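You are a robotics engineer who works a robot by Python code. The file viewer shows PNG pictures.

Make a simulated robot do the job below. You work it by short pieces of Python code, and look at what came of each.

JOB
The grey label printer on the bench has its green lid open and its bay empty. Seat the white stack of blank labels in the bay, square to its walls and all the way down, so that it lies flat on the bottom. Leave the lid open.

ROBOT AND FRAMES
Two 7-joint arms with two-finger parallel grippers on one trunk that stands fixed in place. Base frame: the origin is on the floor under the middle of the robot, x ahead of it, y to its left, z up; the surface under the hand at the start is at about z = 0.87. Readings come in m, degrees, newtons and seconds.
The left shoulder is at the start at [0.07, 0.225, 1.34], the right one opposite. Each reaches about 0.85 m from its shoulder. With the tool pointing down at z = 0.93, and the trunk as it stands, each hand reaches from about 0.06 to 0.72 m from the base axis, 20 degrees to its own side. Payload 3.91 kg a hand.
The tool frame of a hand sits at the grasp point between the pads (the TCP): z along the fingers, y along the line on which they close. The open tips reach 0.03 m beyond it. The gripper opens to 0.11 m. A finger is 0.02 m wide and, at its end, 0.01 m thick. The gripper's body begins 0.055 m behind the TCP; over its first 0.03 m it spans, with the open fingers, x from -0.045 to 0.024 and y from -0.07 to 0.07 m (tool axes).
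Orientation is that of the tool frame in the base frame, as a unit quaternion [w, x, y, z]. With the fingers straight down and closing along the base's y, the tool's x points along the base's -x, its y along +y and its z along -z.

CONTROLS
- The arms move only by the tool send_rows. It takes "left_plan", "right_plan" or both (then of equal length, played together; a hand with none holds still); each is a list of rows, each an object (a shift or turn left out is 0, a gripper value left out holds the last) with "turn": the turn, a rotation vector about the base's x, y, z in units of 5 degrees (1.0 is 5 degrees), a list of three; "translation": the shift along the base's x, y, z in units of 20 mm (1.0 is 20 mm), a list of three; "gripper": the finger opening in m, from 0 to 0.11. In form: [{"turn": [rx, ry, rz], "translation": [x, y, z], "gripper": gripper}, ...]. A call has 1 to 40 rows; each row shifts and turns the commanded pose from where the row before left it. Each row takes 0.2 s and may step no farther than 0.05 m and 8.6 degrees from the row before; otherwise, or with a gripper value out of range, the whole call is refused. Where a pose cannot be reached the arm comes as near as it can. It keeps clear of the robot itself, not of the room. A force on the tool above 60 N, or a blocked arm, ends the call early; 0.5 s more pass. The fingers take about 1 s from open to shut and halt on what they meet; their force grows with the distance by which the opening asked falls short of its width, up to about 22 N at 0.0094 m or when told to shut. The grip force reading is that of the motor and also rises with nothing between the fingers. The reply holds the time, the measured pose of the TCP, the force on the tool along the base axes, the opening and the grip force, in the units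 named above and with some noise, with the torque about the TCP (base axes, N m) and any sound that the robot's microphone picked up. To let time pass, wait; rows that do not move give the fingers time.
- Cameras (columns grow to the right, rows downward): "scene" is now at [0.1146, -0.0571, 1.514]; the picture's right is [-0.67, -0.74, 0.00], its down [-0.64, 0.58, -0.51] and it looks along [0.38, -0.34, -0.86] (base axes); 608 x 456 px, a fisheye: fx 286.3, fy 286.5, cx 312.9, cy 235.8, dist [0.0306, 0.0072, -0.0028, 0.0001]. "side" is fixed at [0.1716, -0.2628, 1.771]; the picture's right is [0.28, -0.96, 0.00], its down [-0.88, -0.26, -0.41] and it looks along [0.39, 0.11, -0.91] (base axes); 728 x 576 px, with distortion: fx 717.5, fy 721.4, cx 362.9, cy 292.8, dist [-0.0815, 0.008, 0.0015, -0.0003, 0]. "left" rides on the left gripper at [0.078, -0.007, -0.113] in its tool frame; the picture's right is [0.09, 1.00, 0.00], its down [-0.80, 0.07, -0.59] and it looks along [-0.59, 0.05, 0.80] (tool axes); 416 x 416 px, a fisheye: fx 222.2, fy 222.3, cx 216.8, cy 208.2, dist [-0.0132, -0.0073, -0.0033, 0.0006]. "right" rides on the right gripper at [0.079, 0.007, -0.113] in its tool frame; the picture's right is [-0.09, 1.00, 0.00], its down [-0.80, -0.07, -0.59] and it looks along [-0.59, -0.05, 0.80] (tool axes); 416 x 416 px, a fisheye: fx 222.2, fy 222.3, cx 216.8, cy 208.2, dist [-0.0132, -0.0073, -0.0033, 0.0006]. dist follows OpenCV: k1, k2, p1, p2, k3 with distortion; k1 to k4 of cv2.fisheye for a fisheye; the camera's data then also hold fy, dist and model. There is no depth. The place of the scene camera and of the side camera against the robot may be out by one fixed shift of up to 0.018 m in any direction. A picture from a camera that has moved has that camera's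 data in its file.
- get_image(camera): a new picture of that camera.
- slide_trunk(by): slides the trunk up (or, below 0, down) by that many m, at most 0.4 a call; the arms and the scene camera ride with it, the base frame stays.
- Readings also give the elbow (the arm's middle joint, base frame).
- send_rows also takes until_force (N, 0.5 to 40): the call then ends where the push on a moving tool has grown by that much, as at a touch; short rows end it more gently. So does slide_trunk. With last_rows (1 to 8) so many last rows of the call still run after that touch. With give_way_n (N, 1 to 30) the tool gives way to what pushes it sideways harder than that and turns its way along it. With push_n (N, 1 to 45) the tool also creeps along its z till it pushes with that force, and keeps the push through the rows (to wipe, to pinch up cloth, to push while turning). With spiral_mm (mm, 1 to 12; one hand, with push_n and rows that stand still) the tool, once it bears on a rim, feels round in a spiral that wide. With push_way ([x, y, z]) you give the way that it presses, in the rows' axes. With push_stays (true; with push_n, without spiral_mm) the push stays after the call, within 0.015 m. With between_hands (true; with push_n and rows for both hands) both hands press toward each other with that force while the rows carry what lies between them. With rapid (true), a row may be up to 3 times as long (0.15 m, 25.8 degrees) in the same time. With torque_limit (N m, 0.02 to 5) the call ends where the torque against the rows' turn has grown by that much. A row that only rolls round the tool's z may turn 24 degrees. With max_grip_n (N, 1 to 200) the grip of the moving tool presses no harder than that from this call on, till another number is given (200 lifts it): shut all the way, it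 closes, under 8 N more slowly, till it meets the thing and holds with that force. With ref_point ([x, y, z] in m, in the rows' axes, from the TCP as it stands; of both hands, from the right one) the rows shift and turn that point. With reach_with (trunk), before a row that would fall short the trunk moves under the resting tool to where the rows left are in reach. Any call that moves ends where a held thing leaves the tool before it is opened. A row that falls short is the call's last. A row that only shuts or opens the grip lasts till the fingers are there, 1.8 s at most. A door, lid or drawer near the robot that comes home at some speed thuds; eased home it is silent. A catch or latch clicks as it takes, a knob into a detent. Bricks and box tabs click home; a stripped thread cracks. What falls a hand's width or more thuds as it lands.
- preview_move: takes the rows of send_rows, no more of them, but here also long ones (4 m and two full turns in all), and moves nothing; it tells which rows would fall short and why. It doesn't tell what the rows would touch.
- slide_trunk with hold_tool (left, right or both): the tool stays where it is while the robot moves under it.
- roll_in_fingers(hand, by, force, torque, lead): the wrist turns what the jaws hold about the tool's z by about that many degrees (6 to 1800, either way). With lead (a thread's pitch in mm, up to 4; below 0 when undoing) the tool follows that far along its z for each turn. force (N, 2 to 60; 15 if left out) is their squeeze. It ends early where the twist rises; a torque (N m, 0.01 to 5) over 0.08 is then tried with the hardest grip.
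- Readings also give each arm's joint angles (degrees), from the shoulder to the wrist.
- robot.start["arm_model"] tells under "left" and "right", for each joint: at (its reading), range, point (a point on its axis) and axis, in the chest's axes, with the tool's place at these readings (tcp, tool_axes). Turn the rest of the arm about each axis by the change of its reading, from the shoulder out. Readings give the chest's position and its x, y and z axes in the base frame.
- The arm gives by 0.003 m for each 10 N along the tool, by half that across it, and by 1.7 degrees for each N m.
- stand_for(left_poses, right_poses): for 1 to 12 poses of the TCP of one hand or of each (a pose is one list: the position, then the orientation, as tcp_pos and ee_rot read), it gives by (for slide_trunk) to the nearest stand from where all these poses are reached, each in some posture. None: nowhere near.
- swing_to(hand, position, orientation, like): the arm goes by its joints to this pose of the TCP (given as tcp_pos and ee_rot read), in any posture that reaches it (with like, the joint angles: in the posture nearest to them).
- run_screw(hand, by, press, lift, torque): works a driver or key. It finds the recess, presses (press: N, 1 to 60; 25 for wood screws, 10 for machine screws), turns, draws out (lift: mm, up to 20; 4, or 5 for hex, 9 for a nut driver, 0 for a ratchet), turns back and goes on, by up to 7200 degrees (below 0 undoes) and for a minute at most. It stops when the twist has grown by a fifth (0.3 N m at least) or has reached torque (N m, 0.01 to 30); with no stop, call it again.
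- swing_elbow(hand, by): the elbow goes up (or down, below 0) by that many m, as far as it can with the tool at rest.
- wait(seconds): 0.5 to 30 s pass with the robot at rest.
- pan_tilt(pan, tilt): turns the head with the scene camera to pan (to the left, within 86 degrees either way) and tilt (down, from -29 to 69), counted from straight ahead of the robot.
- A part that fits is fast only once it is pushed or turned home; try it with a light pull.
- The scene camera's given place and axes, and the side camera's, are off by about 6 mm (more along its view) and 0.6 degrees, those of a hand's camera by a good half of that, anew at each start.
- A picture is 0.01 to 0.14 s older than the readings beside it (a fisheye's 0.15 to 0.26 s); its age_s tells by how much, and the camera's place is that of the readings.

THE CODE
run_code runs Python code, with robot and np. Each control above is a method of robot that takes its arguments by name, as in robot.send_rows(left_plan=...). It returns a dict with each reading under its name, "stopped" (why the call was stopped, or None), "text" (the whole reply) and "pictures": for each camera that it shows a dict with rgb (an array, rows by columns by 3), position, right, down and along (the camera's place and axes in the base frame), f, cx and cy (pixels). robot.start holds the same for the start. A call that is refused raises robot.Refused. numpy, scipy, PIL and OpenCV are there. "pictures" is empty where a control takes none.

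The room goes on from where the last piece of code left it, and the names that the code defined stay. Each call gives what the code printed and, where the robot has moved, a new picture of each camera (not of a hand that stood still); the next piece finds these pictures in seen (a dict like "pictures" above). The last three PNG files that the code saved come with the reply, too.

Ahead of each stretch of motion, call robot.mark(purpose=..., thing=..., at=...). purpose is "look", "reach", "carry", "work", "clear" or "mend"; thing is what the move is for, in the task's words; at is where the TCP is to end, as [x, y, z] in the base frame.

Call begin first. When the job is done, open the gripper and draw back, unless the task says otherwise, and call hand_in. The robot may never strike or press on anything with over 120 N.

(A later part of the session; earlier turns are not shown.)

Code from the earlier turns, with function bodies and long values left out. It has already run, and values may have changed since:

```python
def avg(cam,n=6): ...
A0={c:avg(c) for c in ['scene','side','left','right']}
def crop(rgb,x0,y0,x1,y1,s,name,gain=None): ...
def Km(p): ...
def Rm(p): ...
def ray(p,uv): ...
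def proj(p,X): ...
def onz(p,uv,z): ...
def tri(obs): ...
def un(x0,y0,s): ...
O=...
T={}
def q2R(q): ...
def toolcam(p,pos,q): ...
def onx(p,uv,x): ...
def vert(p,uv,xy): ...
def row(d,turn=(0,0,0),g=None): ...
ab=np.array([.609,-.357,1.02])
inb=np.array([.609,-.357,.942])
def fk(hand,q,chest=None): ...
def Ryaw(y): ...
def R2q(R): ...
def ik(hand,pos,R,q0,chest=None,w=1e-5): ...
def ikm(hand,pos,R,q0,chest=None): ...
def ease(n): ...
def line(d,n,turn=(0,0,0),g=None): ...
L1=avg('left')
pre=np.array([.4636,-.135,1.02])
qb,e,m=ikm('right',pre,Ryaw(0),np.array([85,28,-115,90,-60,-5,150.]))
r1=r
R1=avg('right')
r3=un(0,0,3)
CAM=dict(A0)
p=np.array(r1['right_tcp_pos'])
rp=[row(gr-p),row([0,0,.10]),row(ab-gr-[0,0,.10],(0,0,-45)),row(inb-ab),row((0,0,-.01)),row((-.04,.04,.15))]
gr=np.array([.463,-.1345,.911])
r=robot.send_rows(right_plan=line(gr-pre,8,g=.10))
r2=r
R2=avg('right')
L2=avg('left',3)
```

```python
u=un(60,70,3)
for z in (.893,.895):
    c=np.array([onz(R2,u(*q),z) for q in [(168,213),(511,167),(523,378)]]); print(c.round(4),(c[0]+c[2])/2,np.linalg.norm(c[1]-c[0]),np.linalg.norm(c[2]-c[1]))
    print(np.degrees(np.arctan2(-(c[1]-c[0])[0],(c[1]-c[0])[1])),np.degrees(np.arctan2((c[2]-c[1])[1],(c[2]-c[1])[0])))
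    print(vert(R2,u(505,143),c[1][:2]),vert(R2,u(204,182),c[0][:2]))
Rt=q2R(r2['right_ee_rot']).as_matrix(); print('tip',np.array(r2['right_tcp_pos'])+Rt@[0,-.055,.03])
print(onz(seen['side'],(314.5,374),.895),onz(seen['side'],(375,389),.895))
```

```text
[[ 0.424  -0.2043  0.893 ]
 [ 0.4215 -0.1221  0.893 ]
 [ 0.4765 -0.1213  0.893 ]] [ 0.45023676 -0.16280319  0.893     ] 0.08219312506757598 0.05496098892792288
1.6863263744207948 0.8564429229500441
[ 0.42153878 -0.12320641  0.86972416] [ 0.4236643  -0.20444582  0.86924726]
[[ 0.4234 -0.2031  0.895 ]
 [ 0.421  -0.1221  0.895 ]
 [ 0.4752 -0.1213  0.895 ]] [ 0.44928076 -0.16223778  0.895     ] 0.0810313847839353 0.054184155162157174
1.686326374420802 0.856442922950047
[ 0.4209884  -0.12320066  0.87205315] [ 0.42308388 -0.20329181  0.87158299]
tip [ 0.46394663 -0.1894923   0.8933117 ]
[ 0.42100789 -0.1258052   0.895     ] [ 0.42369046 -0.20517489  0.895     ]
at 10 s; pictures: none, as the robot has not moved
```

```python
def brief(r):
    for k in ['stopped','t','right_tcp_pos','right_ee_rot','right_contact_force','right_wrist_torque','right_gripper_width','right_finger_force','right_joint angles']: print(k,r.get(k))
    for l in r['text'].split('\n'):
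        if 'sound' in l or 'hear' in l or 'short' in l: print(l)
robot.mark(purpose='mend',thing='white stack of blank labels',at=[.4495,-.1625,.95])
rp=[row((0,0,.012)),row((0,0,.014)),row((-.002,-.004,.009)),row((-.005,-.010,.004),g=.11),row((-.0045,-.010,0)),row((-.002,-.004,0))]
r=robot.send_rows(right_plan=rp); brief(r)
r3_=r; R3=avg('right')
crop(R3['rgb'],60,70,380,300,3,'a.png')
```

```text
stopped None
t 11.3
right_tcp_pos [0.4494, -0.1619, 0.9491]
right_ee_rot [0.002, -0.01, 1.0, 0.0]
right_contact_force [0.0, -0.4, 0.1]
right_wrist_torque [0.02, -0.02, 0.01]
right_gripper_width 0.1102
right_finger_force 0.0
right_joint angles [92.2, 36.3, -117.0, 101.3, -64.3, -3.6, 152.7]
at 11 s; pictures: scene, right, side, a.png
```

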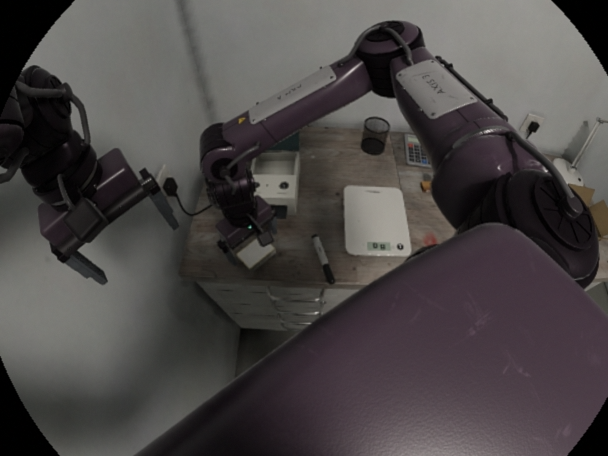

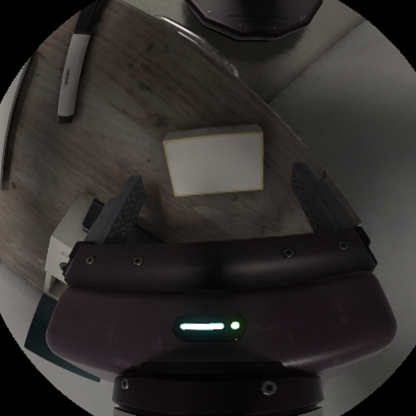

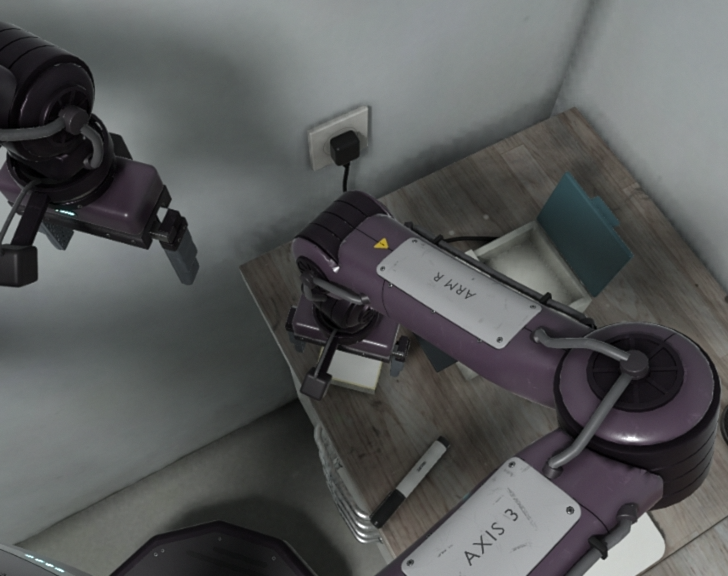

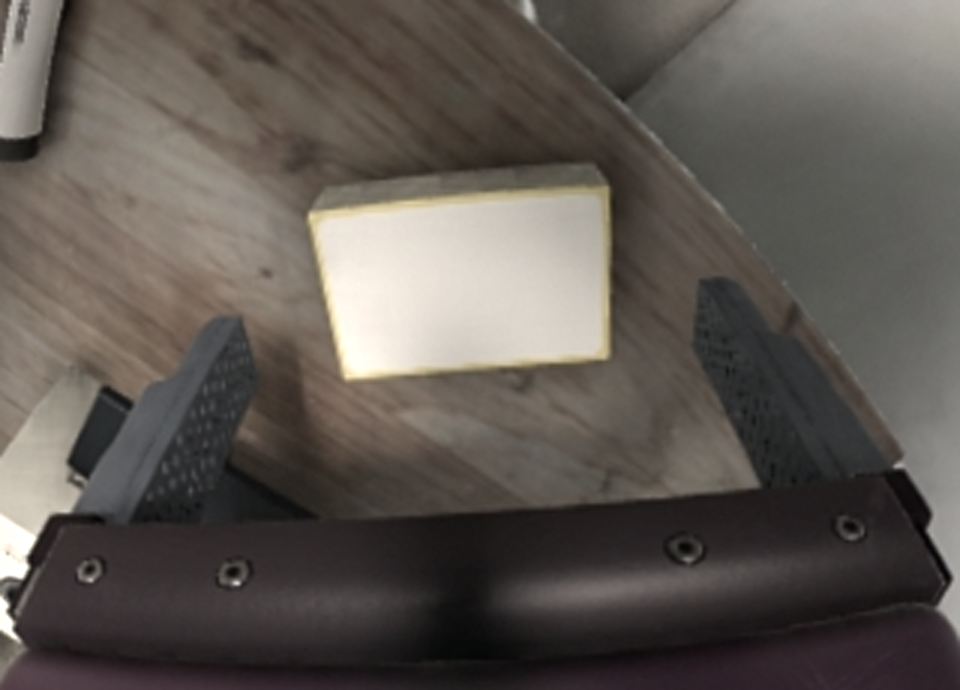

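```python
c=np.array([onz(R3,u(*q),.894) for q in [(308,213),(610,184),(610,359),(344,381)]]); print(c.round(4),c.mean(0))
print(np.linalg.norm(c-np.roll(c,1,0),axis=1))
if np.linalg.norm(c.mean(0)[:2]-[.4495,-.1625])<.003:
    robot.mark(purpose='reach',thing='white stack of blank labels',at=[.4495,-.1625,.909])
    r=robot.send_rows(right_plan=[row((0,0,-.005))]*8,until_force=6); brief(r)
    r4=r; R4=avg('right',3)
    crop(R4['rgb'],60,70,380,300,3,'a.png')
```

```text
[[ 0.4238 -0.2048  0.894 ]
 [ 0.4215 -0.1247  0.894 ]
 [ 0.4758 -0.1231  0.894 ]
 [ 0.4782 -0.2038  0.894 ]] [ 0.44984903 -0.16410398  0.894     ]
[0.05440026 0.08008966 0.05436576 0.08074404]
stopped None
t 13.4
right_tcp_pos [0.4488, -0.1623, 0.9093]
right_ee_rot [0.002, -0.01, 1.0, 0.0]
right_contact_force [0.3, 0.1, -0.2]
right_wrist_torque [0.01, 0.01, 0.01]
right_gripper_width 0.1102
right_finger_force 0.0
right_joint angles [87.2, 34.5, -118.2, 96.9, -60.5, -6.1, 150.4]
at 13 s; pictures: scene, right, side, a.png
```

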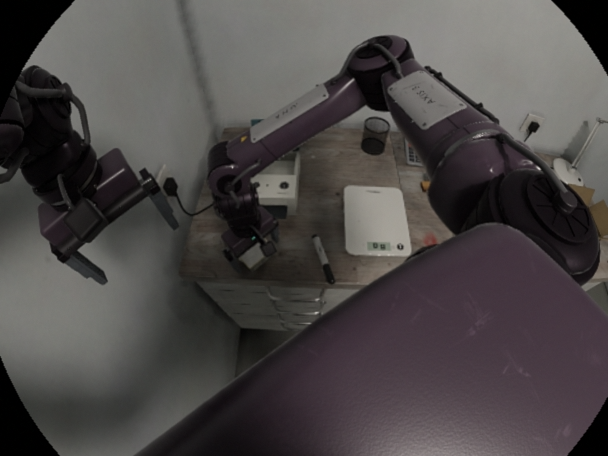

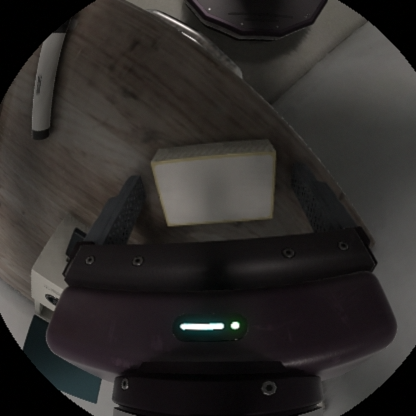

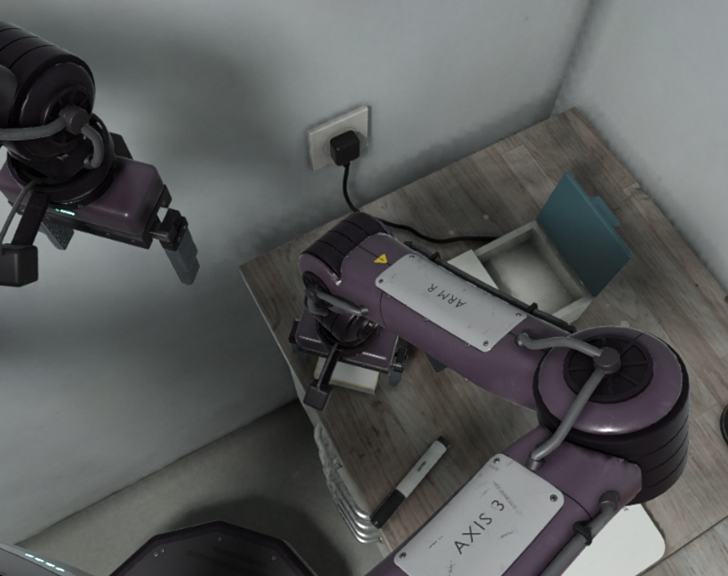

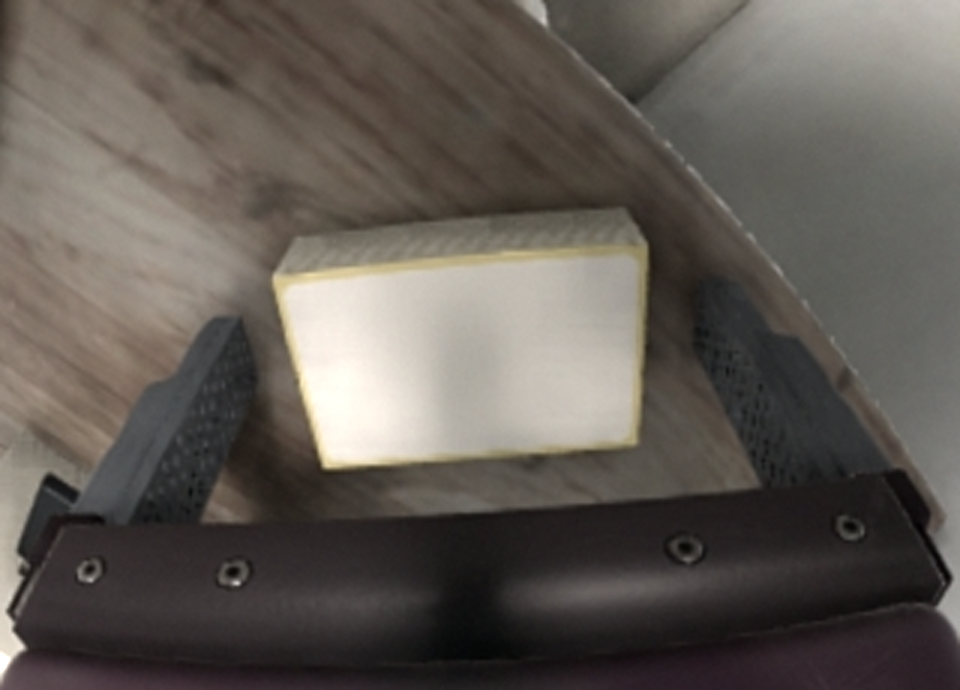

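```python
r=robot.send_rows(right_plan=[row((0,0,0),g=.068)],max_grip_n=16); brief(r)
r5=r; R5=avg('right',4)
crop(R5['rgb'],60,70,380,300,3,'a.png')
```

```text
stopped None
t 15.5
right_tcp_pos [0.4503, -0.1628, 0.9103]
right_ee_rot [-0.001, -0.009, 1.0, 0.001]
right_contact_force [0.8, 1.6, 1.4]
right_wrist_torque [-0.01, -0.01, 0.0]
right_gripper_width 0.0795
right_finger_force 12.9
right_joint angles [87.2, 34.7, -118.1, 96.7, -60.5, -5.7, 150.1]
at 16 s; pictures: scene, right, side, a.png
```

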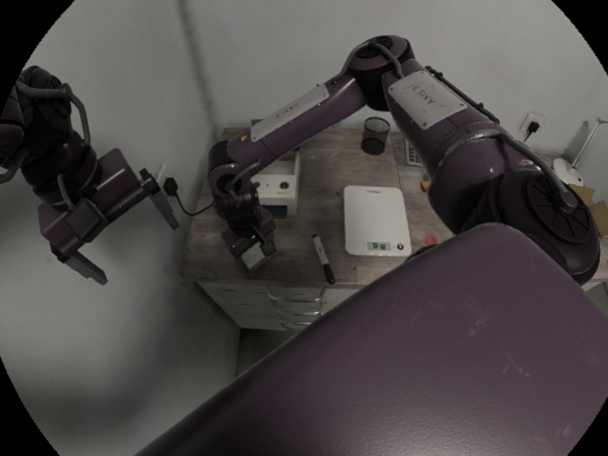

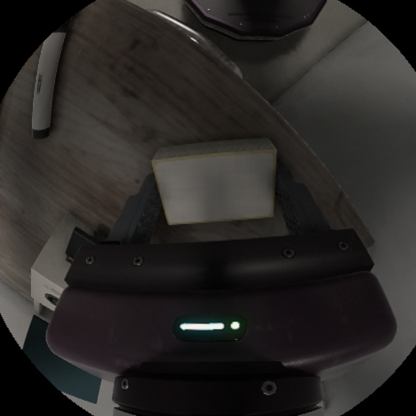

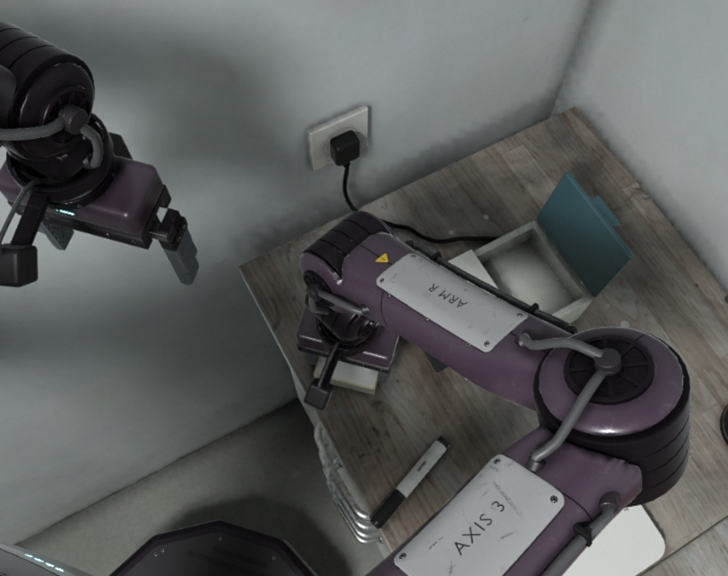

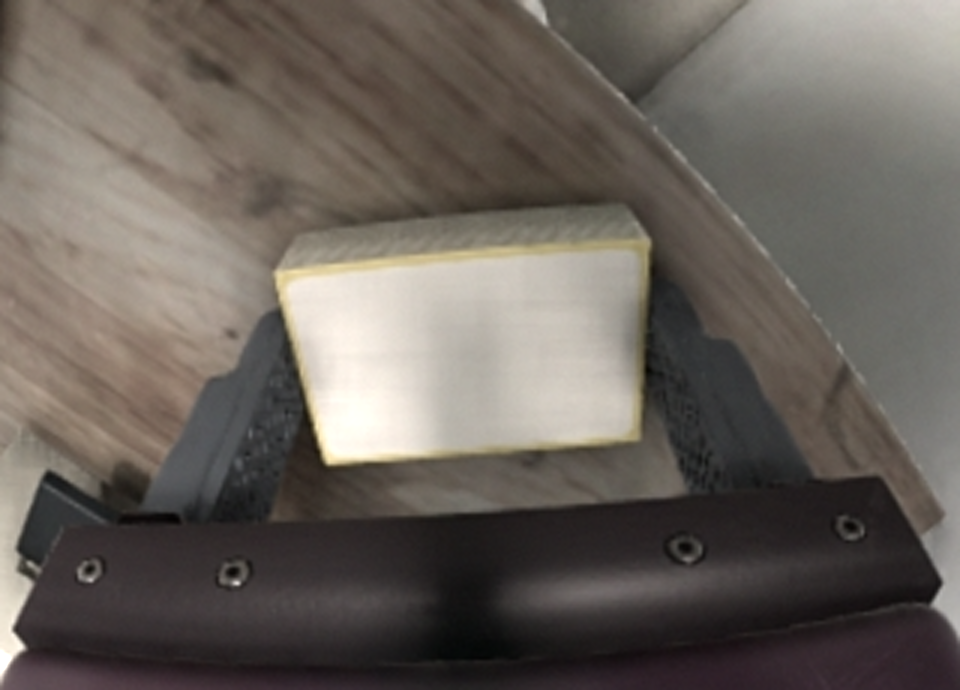

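```python
p0=np.array([.4495,-.1625,.910]); p3=np.array([.6088,-.3567,1.005])
p1=p0+[0,0,.17]; p2=np.array([.56,-.30,1.06])
n=17; t=np.linspace(0,1,n+1); s=t*t*(3-2*t)
B=np.array([(1-a)**3*p0+3*a*(1-a)**2*p1+3*a*a*(1-a)*p2+a**3*p3 for a in s])
w=np.clip((s-.08)/.92,0,1); yaw=-45.1*w*w*(3-2*w)
print(B.round(3))
rp=[row(B[i+1]-B[i],(0,0,yaw[i+1]-yaw[i])) for i in range(n)]
pv=robot.preview_move(right_plan=rp)['text']; print(pv)
if 'every row' in pv:
    robot.mark(purpose='carry',thing='white stack of blank labels',at=[float(x) for x in p3])
    r=robot.send_rows(right_plan=rp); brief(r)
    r6=r; R6=avg('right',5)
    crop(R6['rgb'],60,20,380,280,3,'a.png')
```

```text
[[ 0.45  -0.162  0.91 ]
 [ 0.45  -0.163  0.915]
 [ 0.45  -0.163  0.929]
 [ 0.452 -0.165  0.948]
 [ 0.456 -0.17   0.971]
 [ 0.462 -0.178  0.993]
 [ 0.473 -0.191  1.013]
 [ 0.486 -0.208  1.028]
 [ 0.502 -0.228  1.039]
 [ 0.52  -0.249  1.044]
 [ 0.538 -0.272  1.044]
 [ 0.556 -0.293  1.04 ]
 [ 0.572 -0.313  1.033]
 [ 0.585 -0.329  1.026]
 [ 0.596 -0.341  1.018]
 [ 0.603 -0.35   1.011]
 [ 0.607 -0.355  1.007]
 [ 0.609 -0.357  1.005]]
every row is in reach
stopped None
t 19.4
right_tcp_pos [0.6099, -0.3571, 1.005]
right_ee_rot [-0.002, 0.376, 0.927, 0.001]
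right_contact_force [-0.4, -0.2, -0.4]
right_wrist_torque [0.01, 0.03, 0.0]
right_gripper_width 0.0795
right_finger_force 13.5
right_joint angles [94.4, 34.9, -117.8, 52.9, -71.3, 17.9, 154.1]
at 19 s; pictures: scene, right, side, a.png
```

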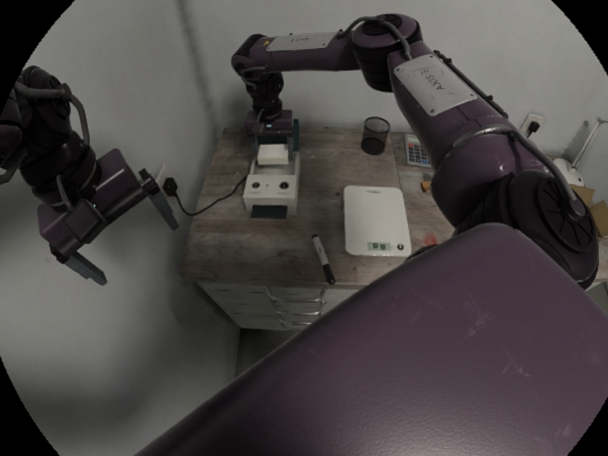

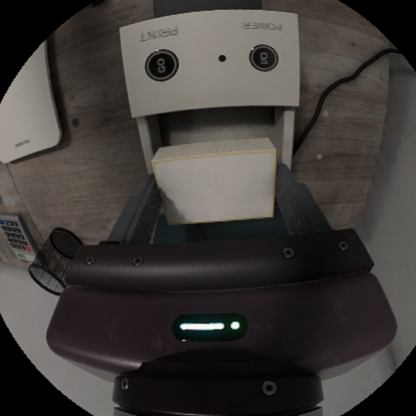

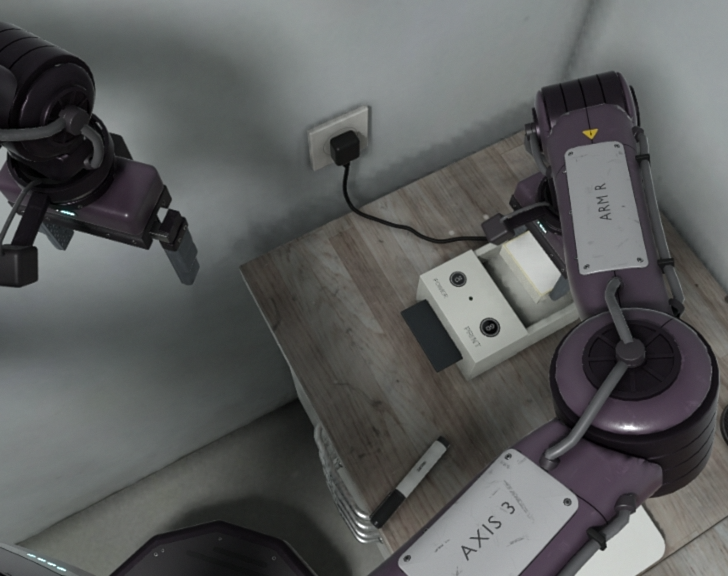

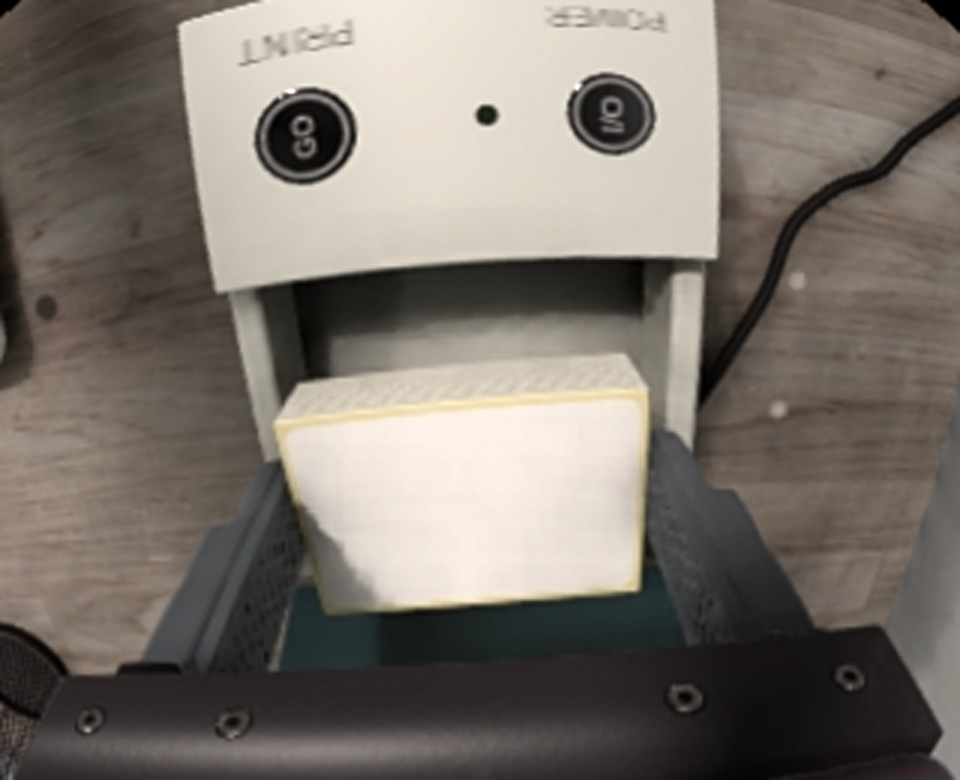

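```python
u6=un(60,20,3)
tc6=toolcam(R6,r6['right_tcp_pos'],r6['right_ee_rot']); print(tc6['position'])
CAM['R6']=R6
for k,q in dict(print=(305,135),power=(611,113),led=(486,115),p_frontR=(178,26),p_midR=(216,293),p_midL=(718,260)).items():
    O[k]['R6']=u6(*q); X,e=tri([(CAM[c],uv) for c,uv in O[k].items()]); print(k,X.round(4),e[-1],onz(R6,u6(*q),.948).round(4))
zt=r6['right_tcp_pos'][2]
for zd in (.946,.948):
    a=onz(tc6,u6(216,293),zt-zd); b=onz(tc6,u6(718,260),zt-zd); print('deck',a.round(4),b.round(4),((a+b)/2).round(4),np.linalg.norm(a-b),np.degrees(np.arctan2((b-a)[0],(b-a)[1])))
for q in [(229,293),(256,289),(672,260),(703,261),(264,458),(696,440),(666,425),(279,405)]: print('rim',q,onz(tc6,u6(*q),zt-.938).round(4))
for z in (.899,.902,.905):
    a=onz(tc6,u6(291,284),zt-z); b=onz(tc6,u6(644,260),zt-z); print('floor',z,a.round(4),b.round(4),b[1]-a[1])
c=np.array([onz(tc6,u6(*q),.0155) for q in [(274,422),(651,388),(641,590),(326,615)]]); print(c.round(4),c.mean(0))
crop(R6['rgb'],120,90,310,240,6,'a.png')
SC6=avg('scene',4); crop(SC6['rgb'],230,100,320,225,8,'b.png')
```

```text
[ 0.07997763  0.00566564 -0.1125427 ]
print [ 0.5233 -0.3223  0.9509] [-2.5  2.4] [ 0.5231 -0.3201  0.948 ]
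power [ 0.575  -0.2696  0.953 ] [-1.2  0.6] [ 0.5758 -0.2677  0.948 ]
led [ 0.5542 -0.2909  0.9516] [-1.8  1.2] [ 0.5545 -0.2892  0.948 ]
p_frontR [ 0.4743 -0.3161  0.9489] [-2.5  2.5] [ 0.4744 -0.3136  0.948 ]
p_midR [ 0.529  -0.371   0.9477] [-1.2  2.8] [ 0.5285 -0.3683  0.948 ]
p_midL [ 0.6199 -0.2764  0.9542] [-0.9  0. ] [ 0.6229 -0.275   0.948 ]
deck [ 0.05   -0.0655  0.059 ] [0.0473 0.0685 0.059 ] [0.0487 0.0015 0.059 ] 0.13407206354687953 -1.163653662814582
deck [ 0.0504 -0.0647  0.057 ] [0.0477 0.0678 0.057 ] [0.049  0.0016 0.057 ] 0.13250893009075104 -1.1636536628145844
rim (229, 293) [ 0.0478 -0.0649  0.067 ]
rim (256, 289) [ 0.0475 -0.0567  0.067 ]
rim (672, 260) [0.0455 0.0579 0.067 ]
rim (703, 261) [0.0453 0.067  0.067 ]
rim (264, 458) [-0.0056 -0.0662  0.067 ]
rim (696, 440) [-0.0109  0.0678  0.067 ]
rim (666, 425) [-0.0054  0.0576  0.067 ]
rim (279, 405) [ 0.0113 -0.0573  0.067 ]
floor 0.899 [ 0.04   -0.0577  0.106 ] [0.038  0.0595 0.106 ] 0.1172361782901
floor 0.902 [ 0.0406 -0.0569  0.103 ] [0.0385 0.0588 0.103 ] 0.11562684271635978
floor 0.905 [ 0.0411 -0.056   0.1   ] [0.0391 0.058  0.1   ] 0.11401750714261957
[[ 0.0272 -0.0412  0.0155]
 [ 0.0279  0.039   0.0155]
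 [-0.0262  0.0396  0.0155]
 [-0.0273 -0.0411  0.0155]] [ 0.00040275 -0.0009197   0.0155    ]
at 19 s; pictures: a.png, b.png
```

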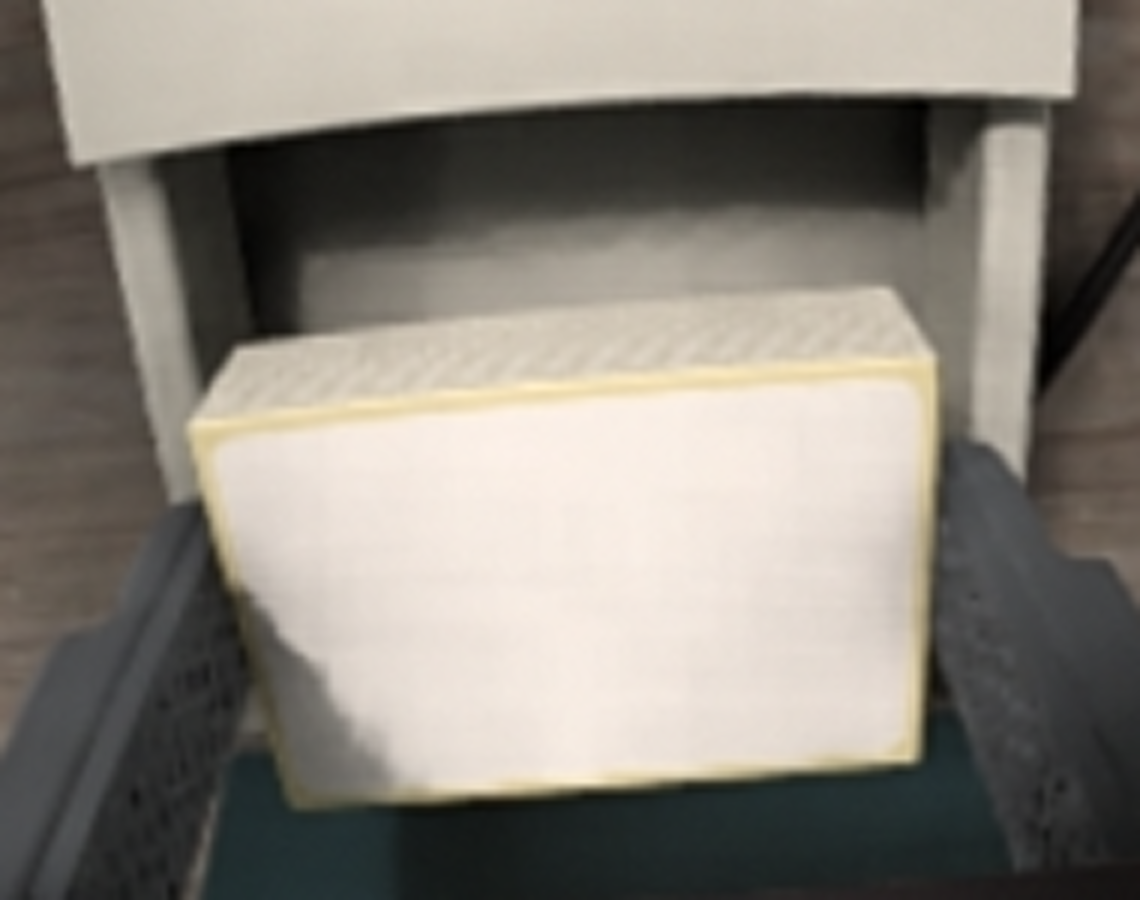

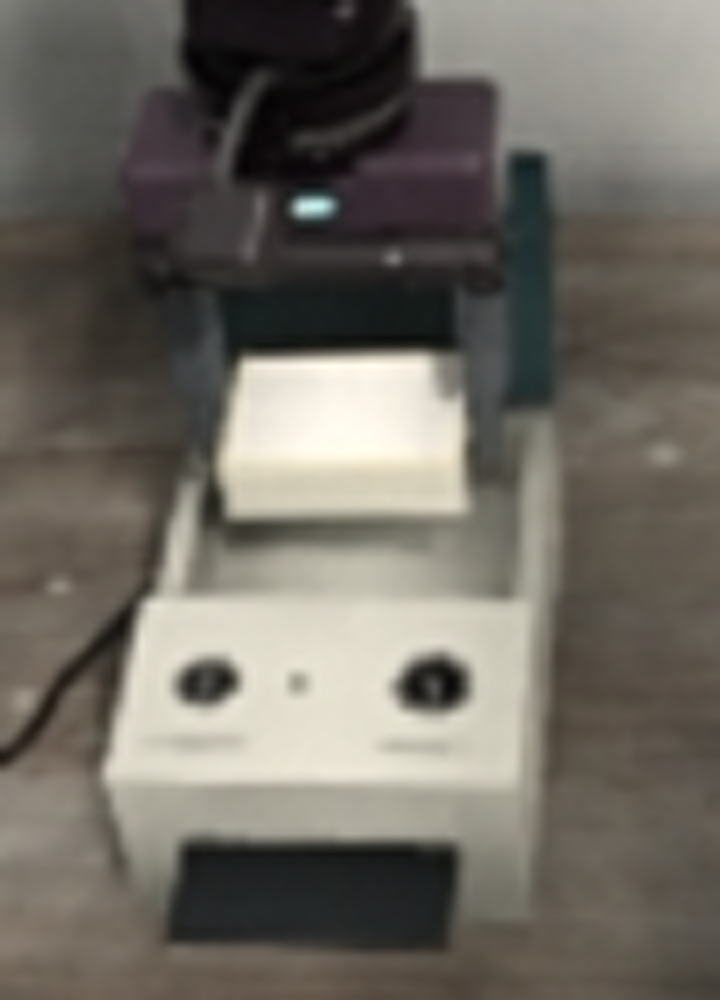

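```python
robot.mark(purpose='carry',thing='white stack of blank labels',at=[.6095,-.355,.941])
rp=[row((0,.002/3,-.005),(0,0,-.8/3))]*3+[row((0,0,-.005))]*8+[row((0,0,-.0025))]*8
r=robot.send_rows(right_plan=rp,until_force=4); brief(r)
r7=r; R7=avg('right',4)
crop(R7['rgb'],60,20,380,280,3,'a.png')
SC7=avg('scene',3); crop(SC7['rgb'],230,100,320,225,8,'b.png')
```

```text
stopped stopped in row 14 (right hand): the force on the tool changed by as much as was asked; the commanded pose now lies on the row's line, as far along as the tool got
t 22.6
right_tcp_pos [0.6101, -0.3546, 0.9483]
right_ee_rot [0.0, 0.383, 0.924, 0.0]
right_contact_force [0.2, 0.5, -1.0]
right_wrist_torque [0.02, -0.02, -0.02]
right_gripper_width 0.0795
right_finger_force 13.3
right_joint angles [87.0, 32.0, -117.0, 46.8, -66.3, 17.2, 154.0]
at 23 s; pictures: scene, right, side, a.png, b.png
```

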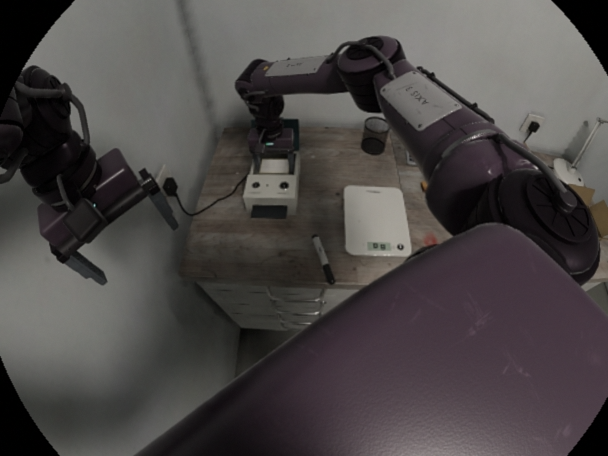

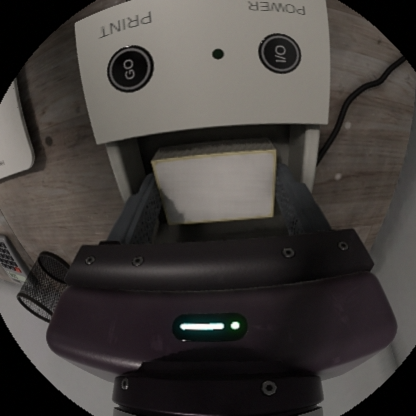

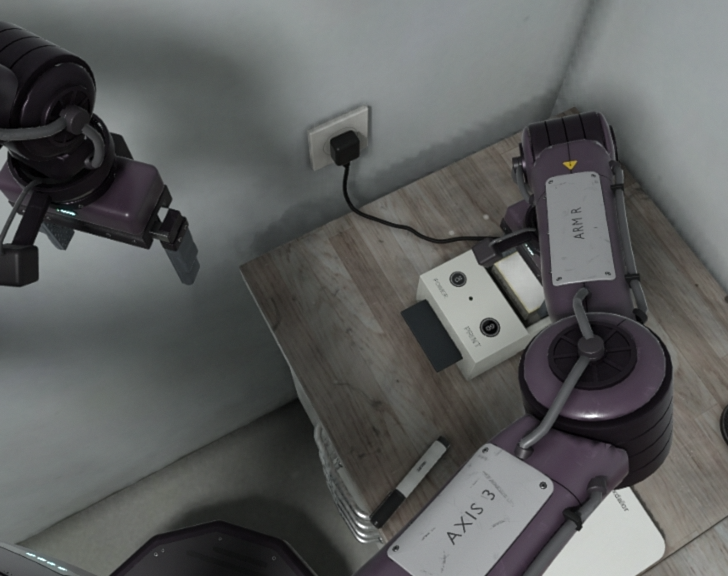

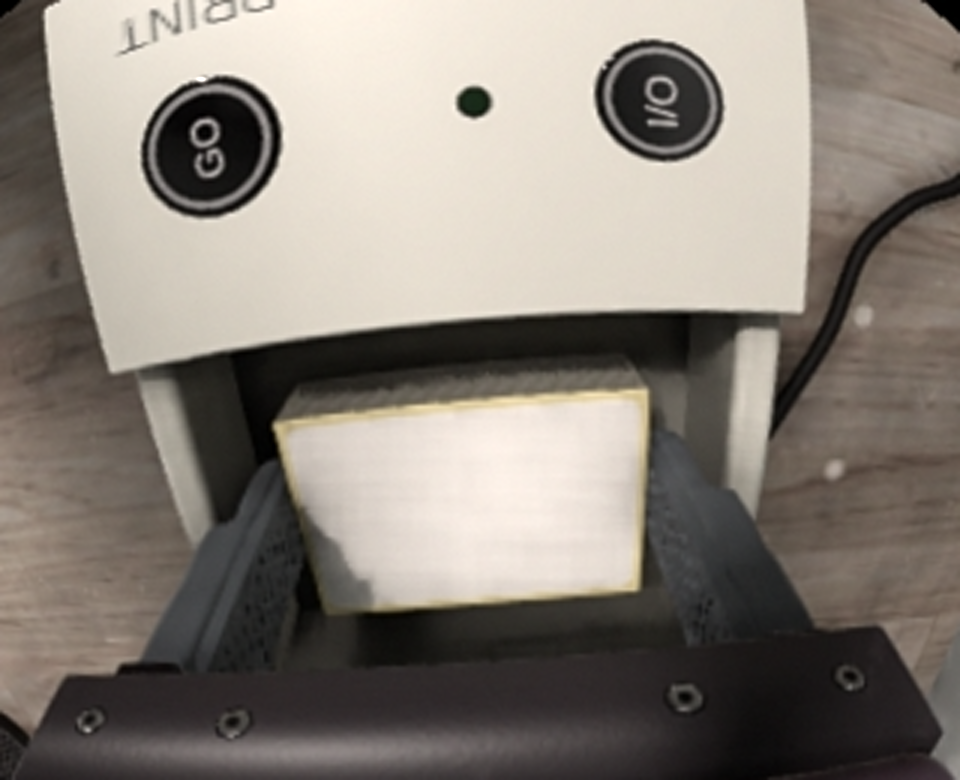

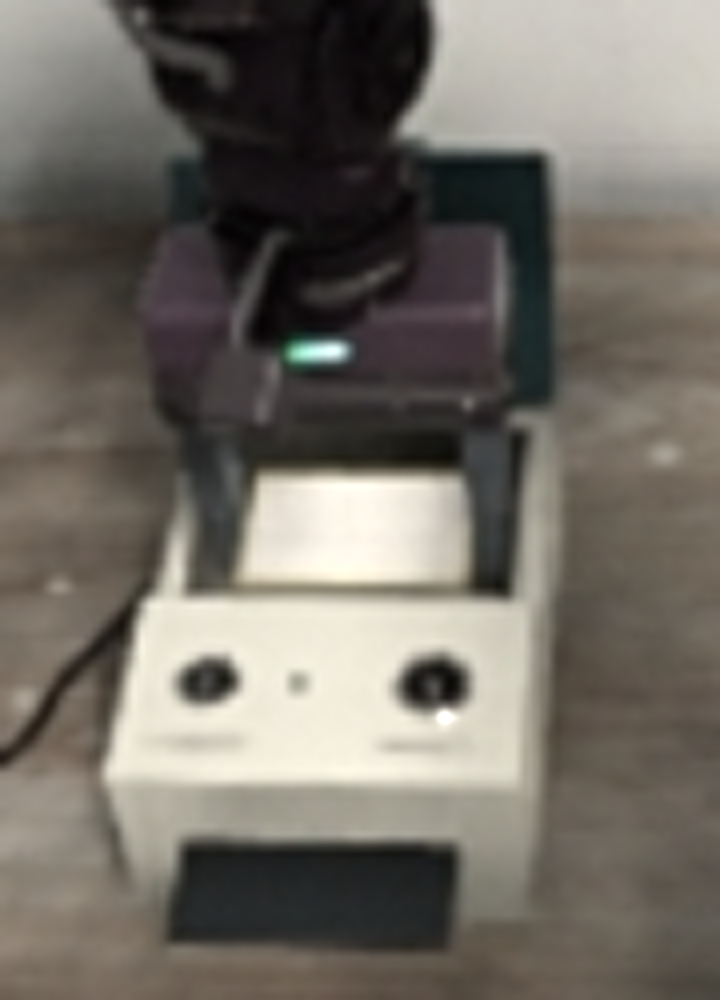

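```python
print(r7['text'])
tc7=toolcam(R7,r7['right_tcp_pos'],r7['right_ee_rot']); print(tc7['position'])
zt=r7['right_tcp_pos'][2]
for a,b in [((216,293),(108,374)),((718,260),(804,314)),((486,115),(474,102))]:
    print(tri([(R6,u6(*a)),(R7,u6(*b))]))
for zd in (.946,.948):
    a=onz(tc7,u6(108,374),zt-zd); b=onz(tc7,u6(804,314),zt-zd); print('deck',a.round(4),b.round(4),((a+b)/2).round(4),np.linalg.norm(a-b),np.degrees(np.arctan2((b-a)[0],(b-a)[1])))
for q in [(134,374),(165,368),(737,318),(780,318),(192,553),(754,528),(727,485),(217,520)]: print('rim',q,onz(tc7,u6(*q),zt-.938).round(4))
for z in (.899,.902,.905,.908,.911):
    a=onz(tc7,u6(231,356),zt-z); b=onz(tc7,u6(689,316),zt-z); print('floor',z,a.round(4),b.round(4),b[1]-a[1])
c=np.array([onz(tc7,u6(*q),.0155) for q in [(274,422),(651,388),(641,590),(326,615)]]); print(c.round(4),c.mean(0))
print(vert(tc7,u6(627,354),c[1][:2]),vert(tc7,u6(298,384),c[0][:2]))
```

```text
t: 22.6
left_tcp_pos: [0.3892, 0.0177, 1.2408]
left_ee_rot: [-0.002, -0.001, 1.0, 0.001]
left_contact_force: [-0.2, -0.1, -0.6]
left_wrist_torque: [-0.05, 0.0, 0.02]
left_gripper_width: 0.11
left_finger_force: 0.0
left_joint angles: [154.7, 10.1, -126.7, 114.2, -42.4, 49.3, -165.5]
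left_elbow: [0.2065, 0.2637, 1.6028]
right_tcp_pos: [0.6101, -0.3546, 0.9483]
right_ee_rot: [0.0, 0.383, 0.924, 0.0]
right_contact_force: [0.2, 0.5, -1.0]
right_wrist_torque: [0.02, -0.02, -0.02]
right_gripper_width: 0.0795
right_finger_force: 13.3
right_joint angles: [87.0, 32.0, -117.0, 46.8, -66.3, 17.2, 154.0]
right_elbow: [0.3323, -0.3675, 1.3145]
right joints allow a turn about the tool's z of: [30.0, -340.0]
trunk travel left (down, up): [-0.834, 0.106]
chest position: [0.0062, -0.0026, 1.3392]
chest axes: [[1.0, 0.0, -0.0046], [0.0, 1.0, 0.0014], [0.0046, -0.0014, 1.0]]
head pan, tilt: [-42.1, 59.1]
stopped in row 14 (right hand): the force on the tool changed by as much as was asked; the commanded pose now lies on the row's line, as far along as the tool got
[ 0.07743156  0.00682079 -0.1139    ]
(array([ 0.52946804, -0.36717424,  0.95121634]), [array([0.3, 0.5]), array([-0.4, -0.6])])
(array([ 0.61897224, -0.27632995,  0.95796187]), [array([ 0., -0.]), array([-0.,  0.])])
(array([ 0.55387403, -0.28648413,  0.89969655]), [array([ 0.2, -0.2]), array([-0.3,  0.2])])
deck [ 0.0463 -0.0692  0.0023] [0.0459 0.0679 0.0023] [ 0.0461 -0.0006  0.0023] 0.1370772780499394 -0.15707310849213751
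deck [ 0.0468 -0.0679  0.0003] [0.0464 0.0668 0.0003] [ 0.0466 -0.0005  0.0003] 0.13471794452068056 -0.1570731084921368
rim (134, 374) [ 0.0428 -0.0679  0.0103]
rim (165, 368) [ 0.0427 -0.06    0.0103]
rim (737, 318) [0.0424 0.0568 0.0103]
rim (780, 318) [0.0426 0.0665 0.0103]
rim (192, 553) [-0.004  -0.0683  0.0103]
rim (754, 528) [-0.0086  0.0668  0.0103]
rim (727, 485) [0.0036 0.0581 0.0103]
rim (217, 520) [ 0.0045 -0.0586  0.0103]
floor 0.899 [ 0.0317 -0.0607  0.0493] [0.0318 0.059  0.0493] 0.11971637018735569
floor 0.902 [ 0.0325 -0.0595  0.0463] [0.0326 0.0581 0.0463] 0.11751570161773518
floor 0.905 [ 0.0334 -0.0582  0.0433] [0.0334 0.0571 0.0433] 0.11531503304811468
floor 0.908 [ 0.0342 -0.057   0.0403] [0.0343 0.0561 0.0403] 0.11311436447849416
floor 0.911 [ 0.035  -0.0557  0.0373] [0.0351 0.0552 0.0373] 0.11091369590887365
[[ 0.0247 -0.0406  0.0155]
 [ 0.0253  0.0404  0.0155]
 [-0.029   0.041   0.0155]
 [-0.0302 -0.0403  0.0155]] [-0.00228704  0.00011955  0.0155    ]
[0.02519437 0.04018437 0.03878678] [ 0.02466457 -0.04053534  0.03859778]
at 23 s; pictures: none, as the robot has not moved
```

```python
robot.mark(purpose='work',thing='white stack of blank labels',at=[.610,-.3546,.946])
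r=robot.send_rows(right_plan=[row((0,0,-.001))]*3+[row((0,0,0))]*2,until_force=10); brief(r)
r8=r
```

```text
stopped None
t 23.9
right_tcp_pos [0.6094, -0.354, 0.9487]
right_ee_rot [0.001, 0.383, 0.924, 0.0]
right_contact_force [-0.5, 0.5, 5.2]
right_wrist_torque [-0.01, -0.04, 0.02]
right_gripper_width 0.0795
right_finger_force 13.2
right_joint angles [86.8, 31.9, -117.0, 46.5, -66.2, 17.2, 154.0]
at 24 s; pictures: scene, side
```

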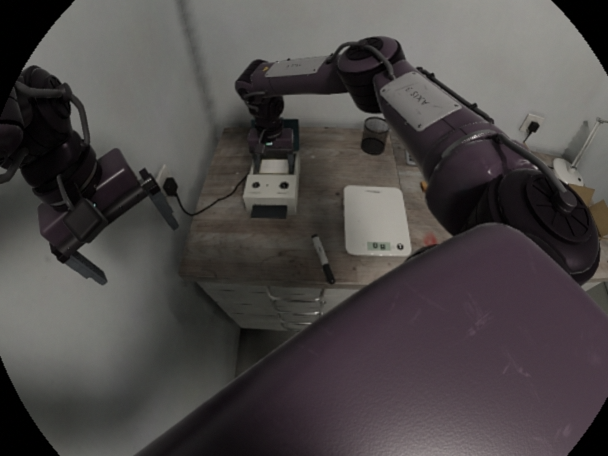

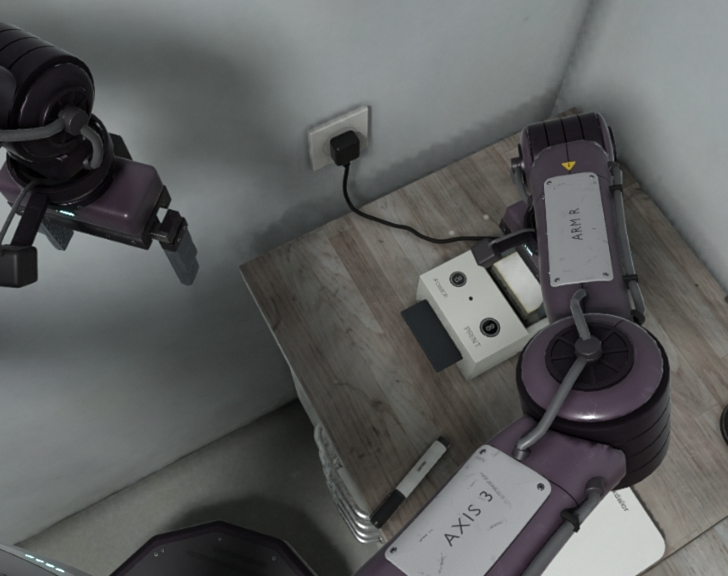

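```python
p0=np.array([.610,-.3546,.946]); p3=np.array([.575,-.32,1.10]); p1=p0+[0,0,.08]; p2=p0+[0,0,.13]
n=11; t=np.linspace(0,1,n+1); s=t*t*(3-2*t)
B=np.array([(1-a)**3*p0+3*a*(1-a)**2*p1+3*a*a*(1-a)*p2+a**3*p3 for a in s])
rp=[row(B[i+1]-B[i]) for i in range(n)]
pv=robot.preview_move(right_plan=rp)['text']; print(pv)
robot.mark(purpose='clear',thing='white stack of blank labels',at=[float(x) for x in p3])
r=robot.send_rows(right_plan=[row((0,0,0),g=.087)]); brief(r)
if 'every row' in pv and r['right_gripper_width']>.084:
    r=robot.send_rows(right_plan=rp); brief(r)
r9=r; R9=avg('right',5); crop(R9['rgb'],130,30,300,230,5,'a.png')
SD9=avg('side',4); crop(SD9['rgb'],390,160,650,390,4,'b.png')
SC9=avg('scene',3); crop(SC9['rgb'],230,100,320,225,8,'c.png')
```

```text
every row is in reach
stopped None
t 26.2
right_tcp_pos [0.6083, -0.3543, 0.9492]
right_ee_rot [-0.001, 0.383, 0.924, -0.001]
right_contact_force [-0.3, 0.0, 0.3]
right_wrist_torque [-0.02, -0.01, 0.03]
right_gripper_width 0.0867
right_finger_force 0.2
right_joint angles [86.9, 31.9, -116.9, 46.6, -66.6, 17.2, 153.9]
stopped None
t 29.2
right_tcp_pos [0.5737, -0.3184, 1.0999]
right_ee_rot [-0.002, 0.382, 0.924, 0.001]
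right_contact_force [-0.4, 0.4, -0.7]
right_wrist_torque [0.0, 0.0, 0.03]
right_gripper_width 0.0867
right_finger_force 0.0
right_joint angles [109.7, 41.1, -119.2, 73.6, -78.7, 18.6, 165.5]
at 29 s; pictures: scene, right, side, a.png, b.png, c.png
```

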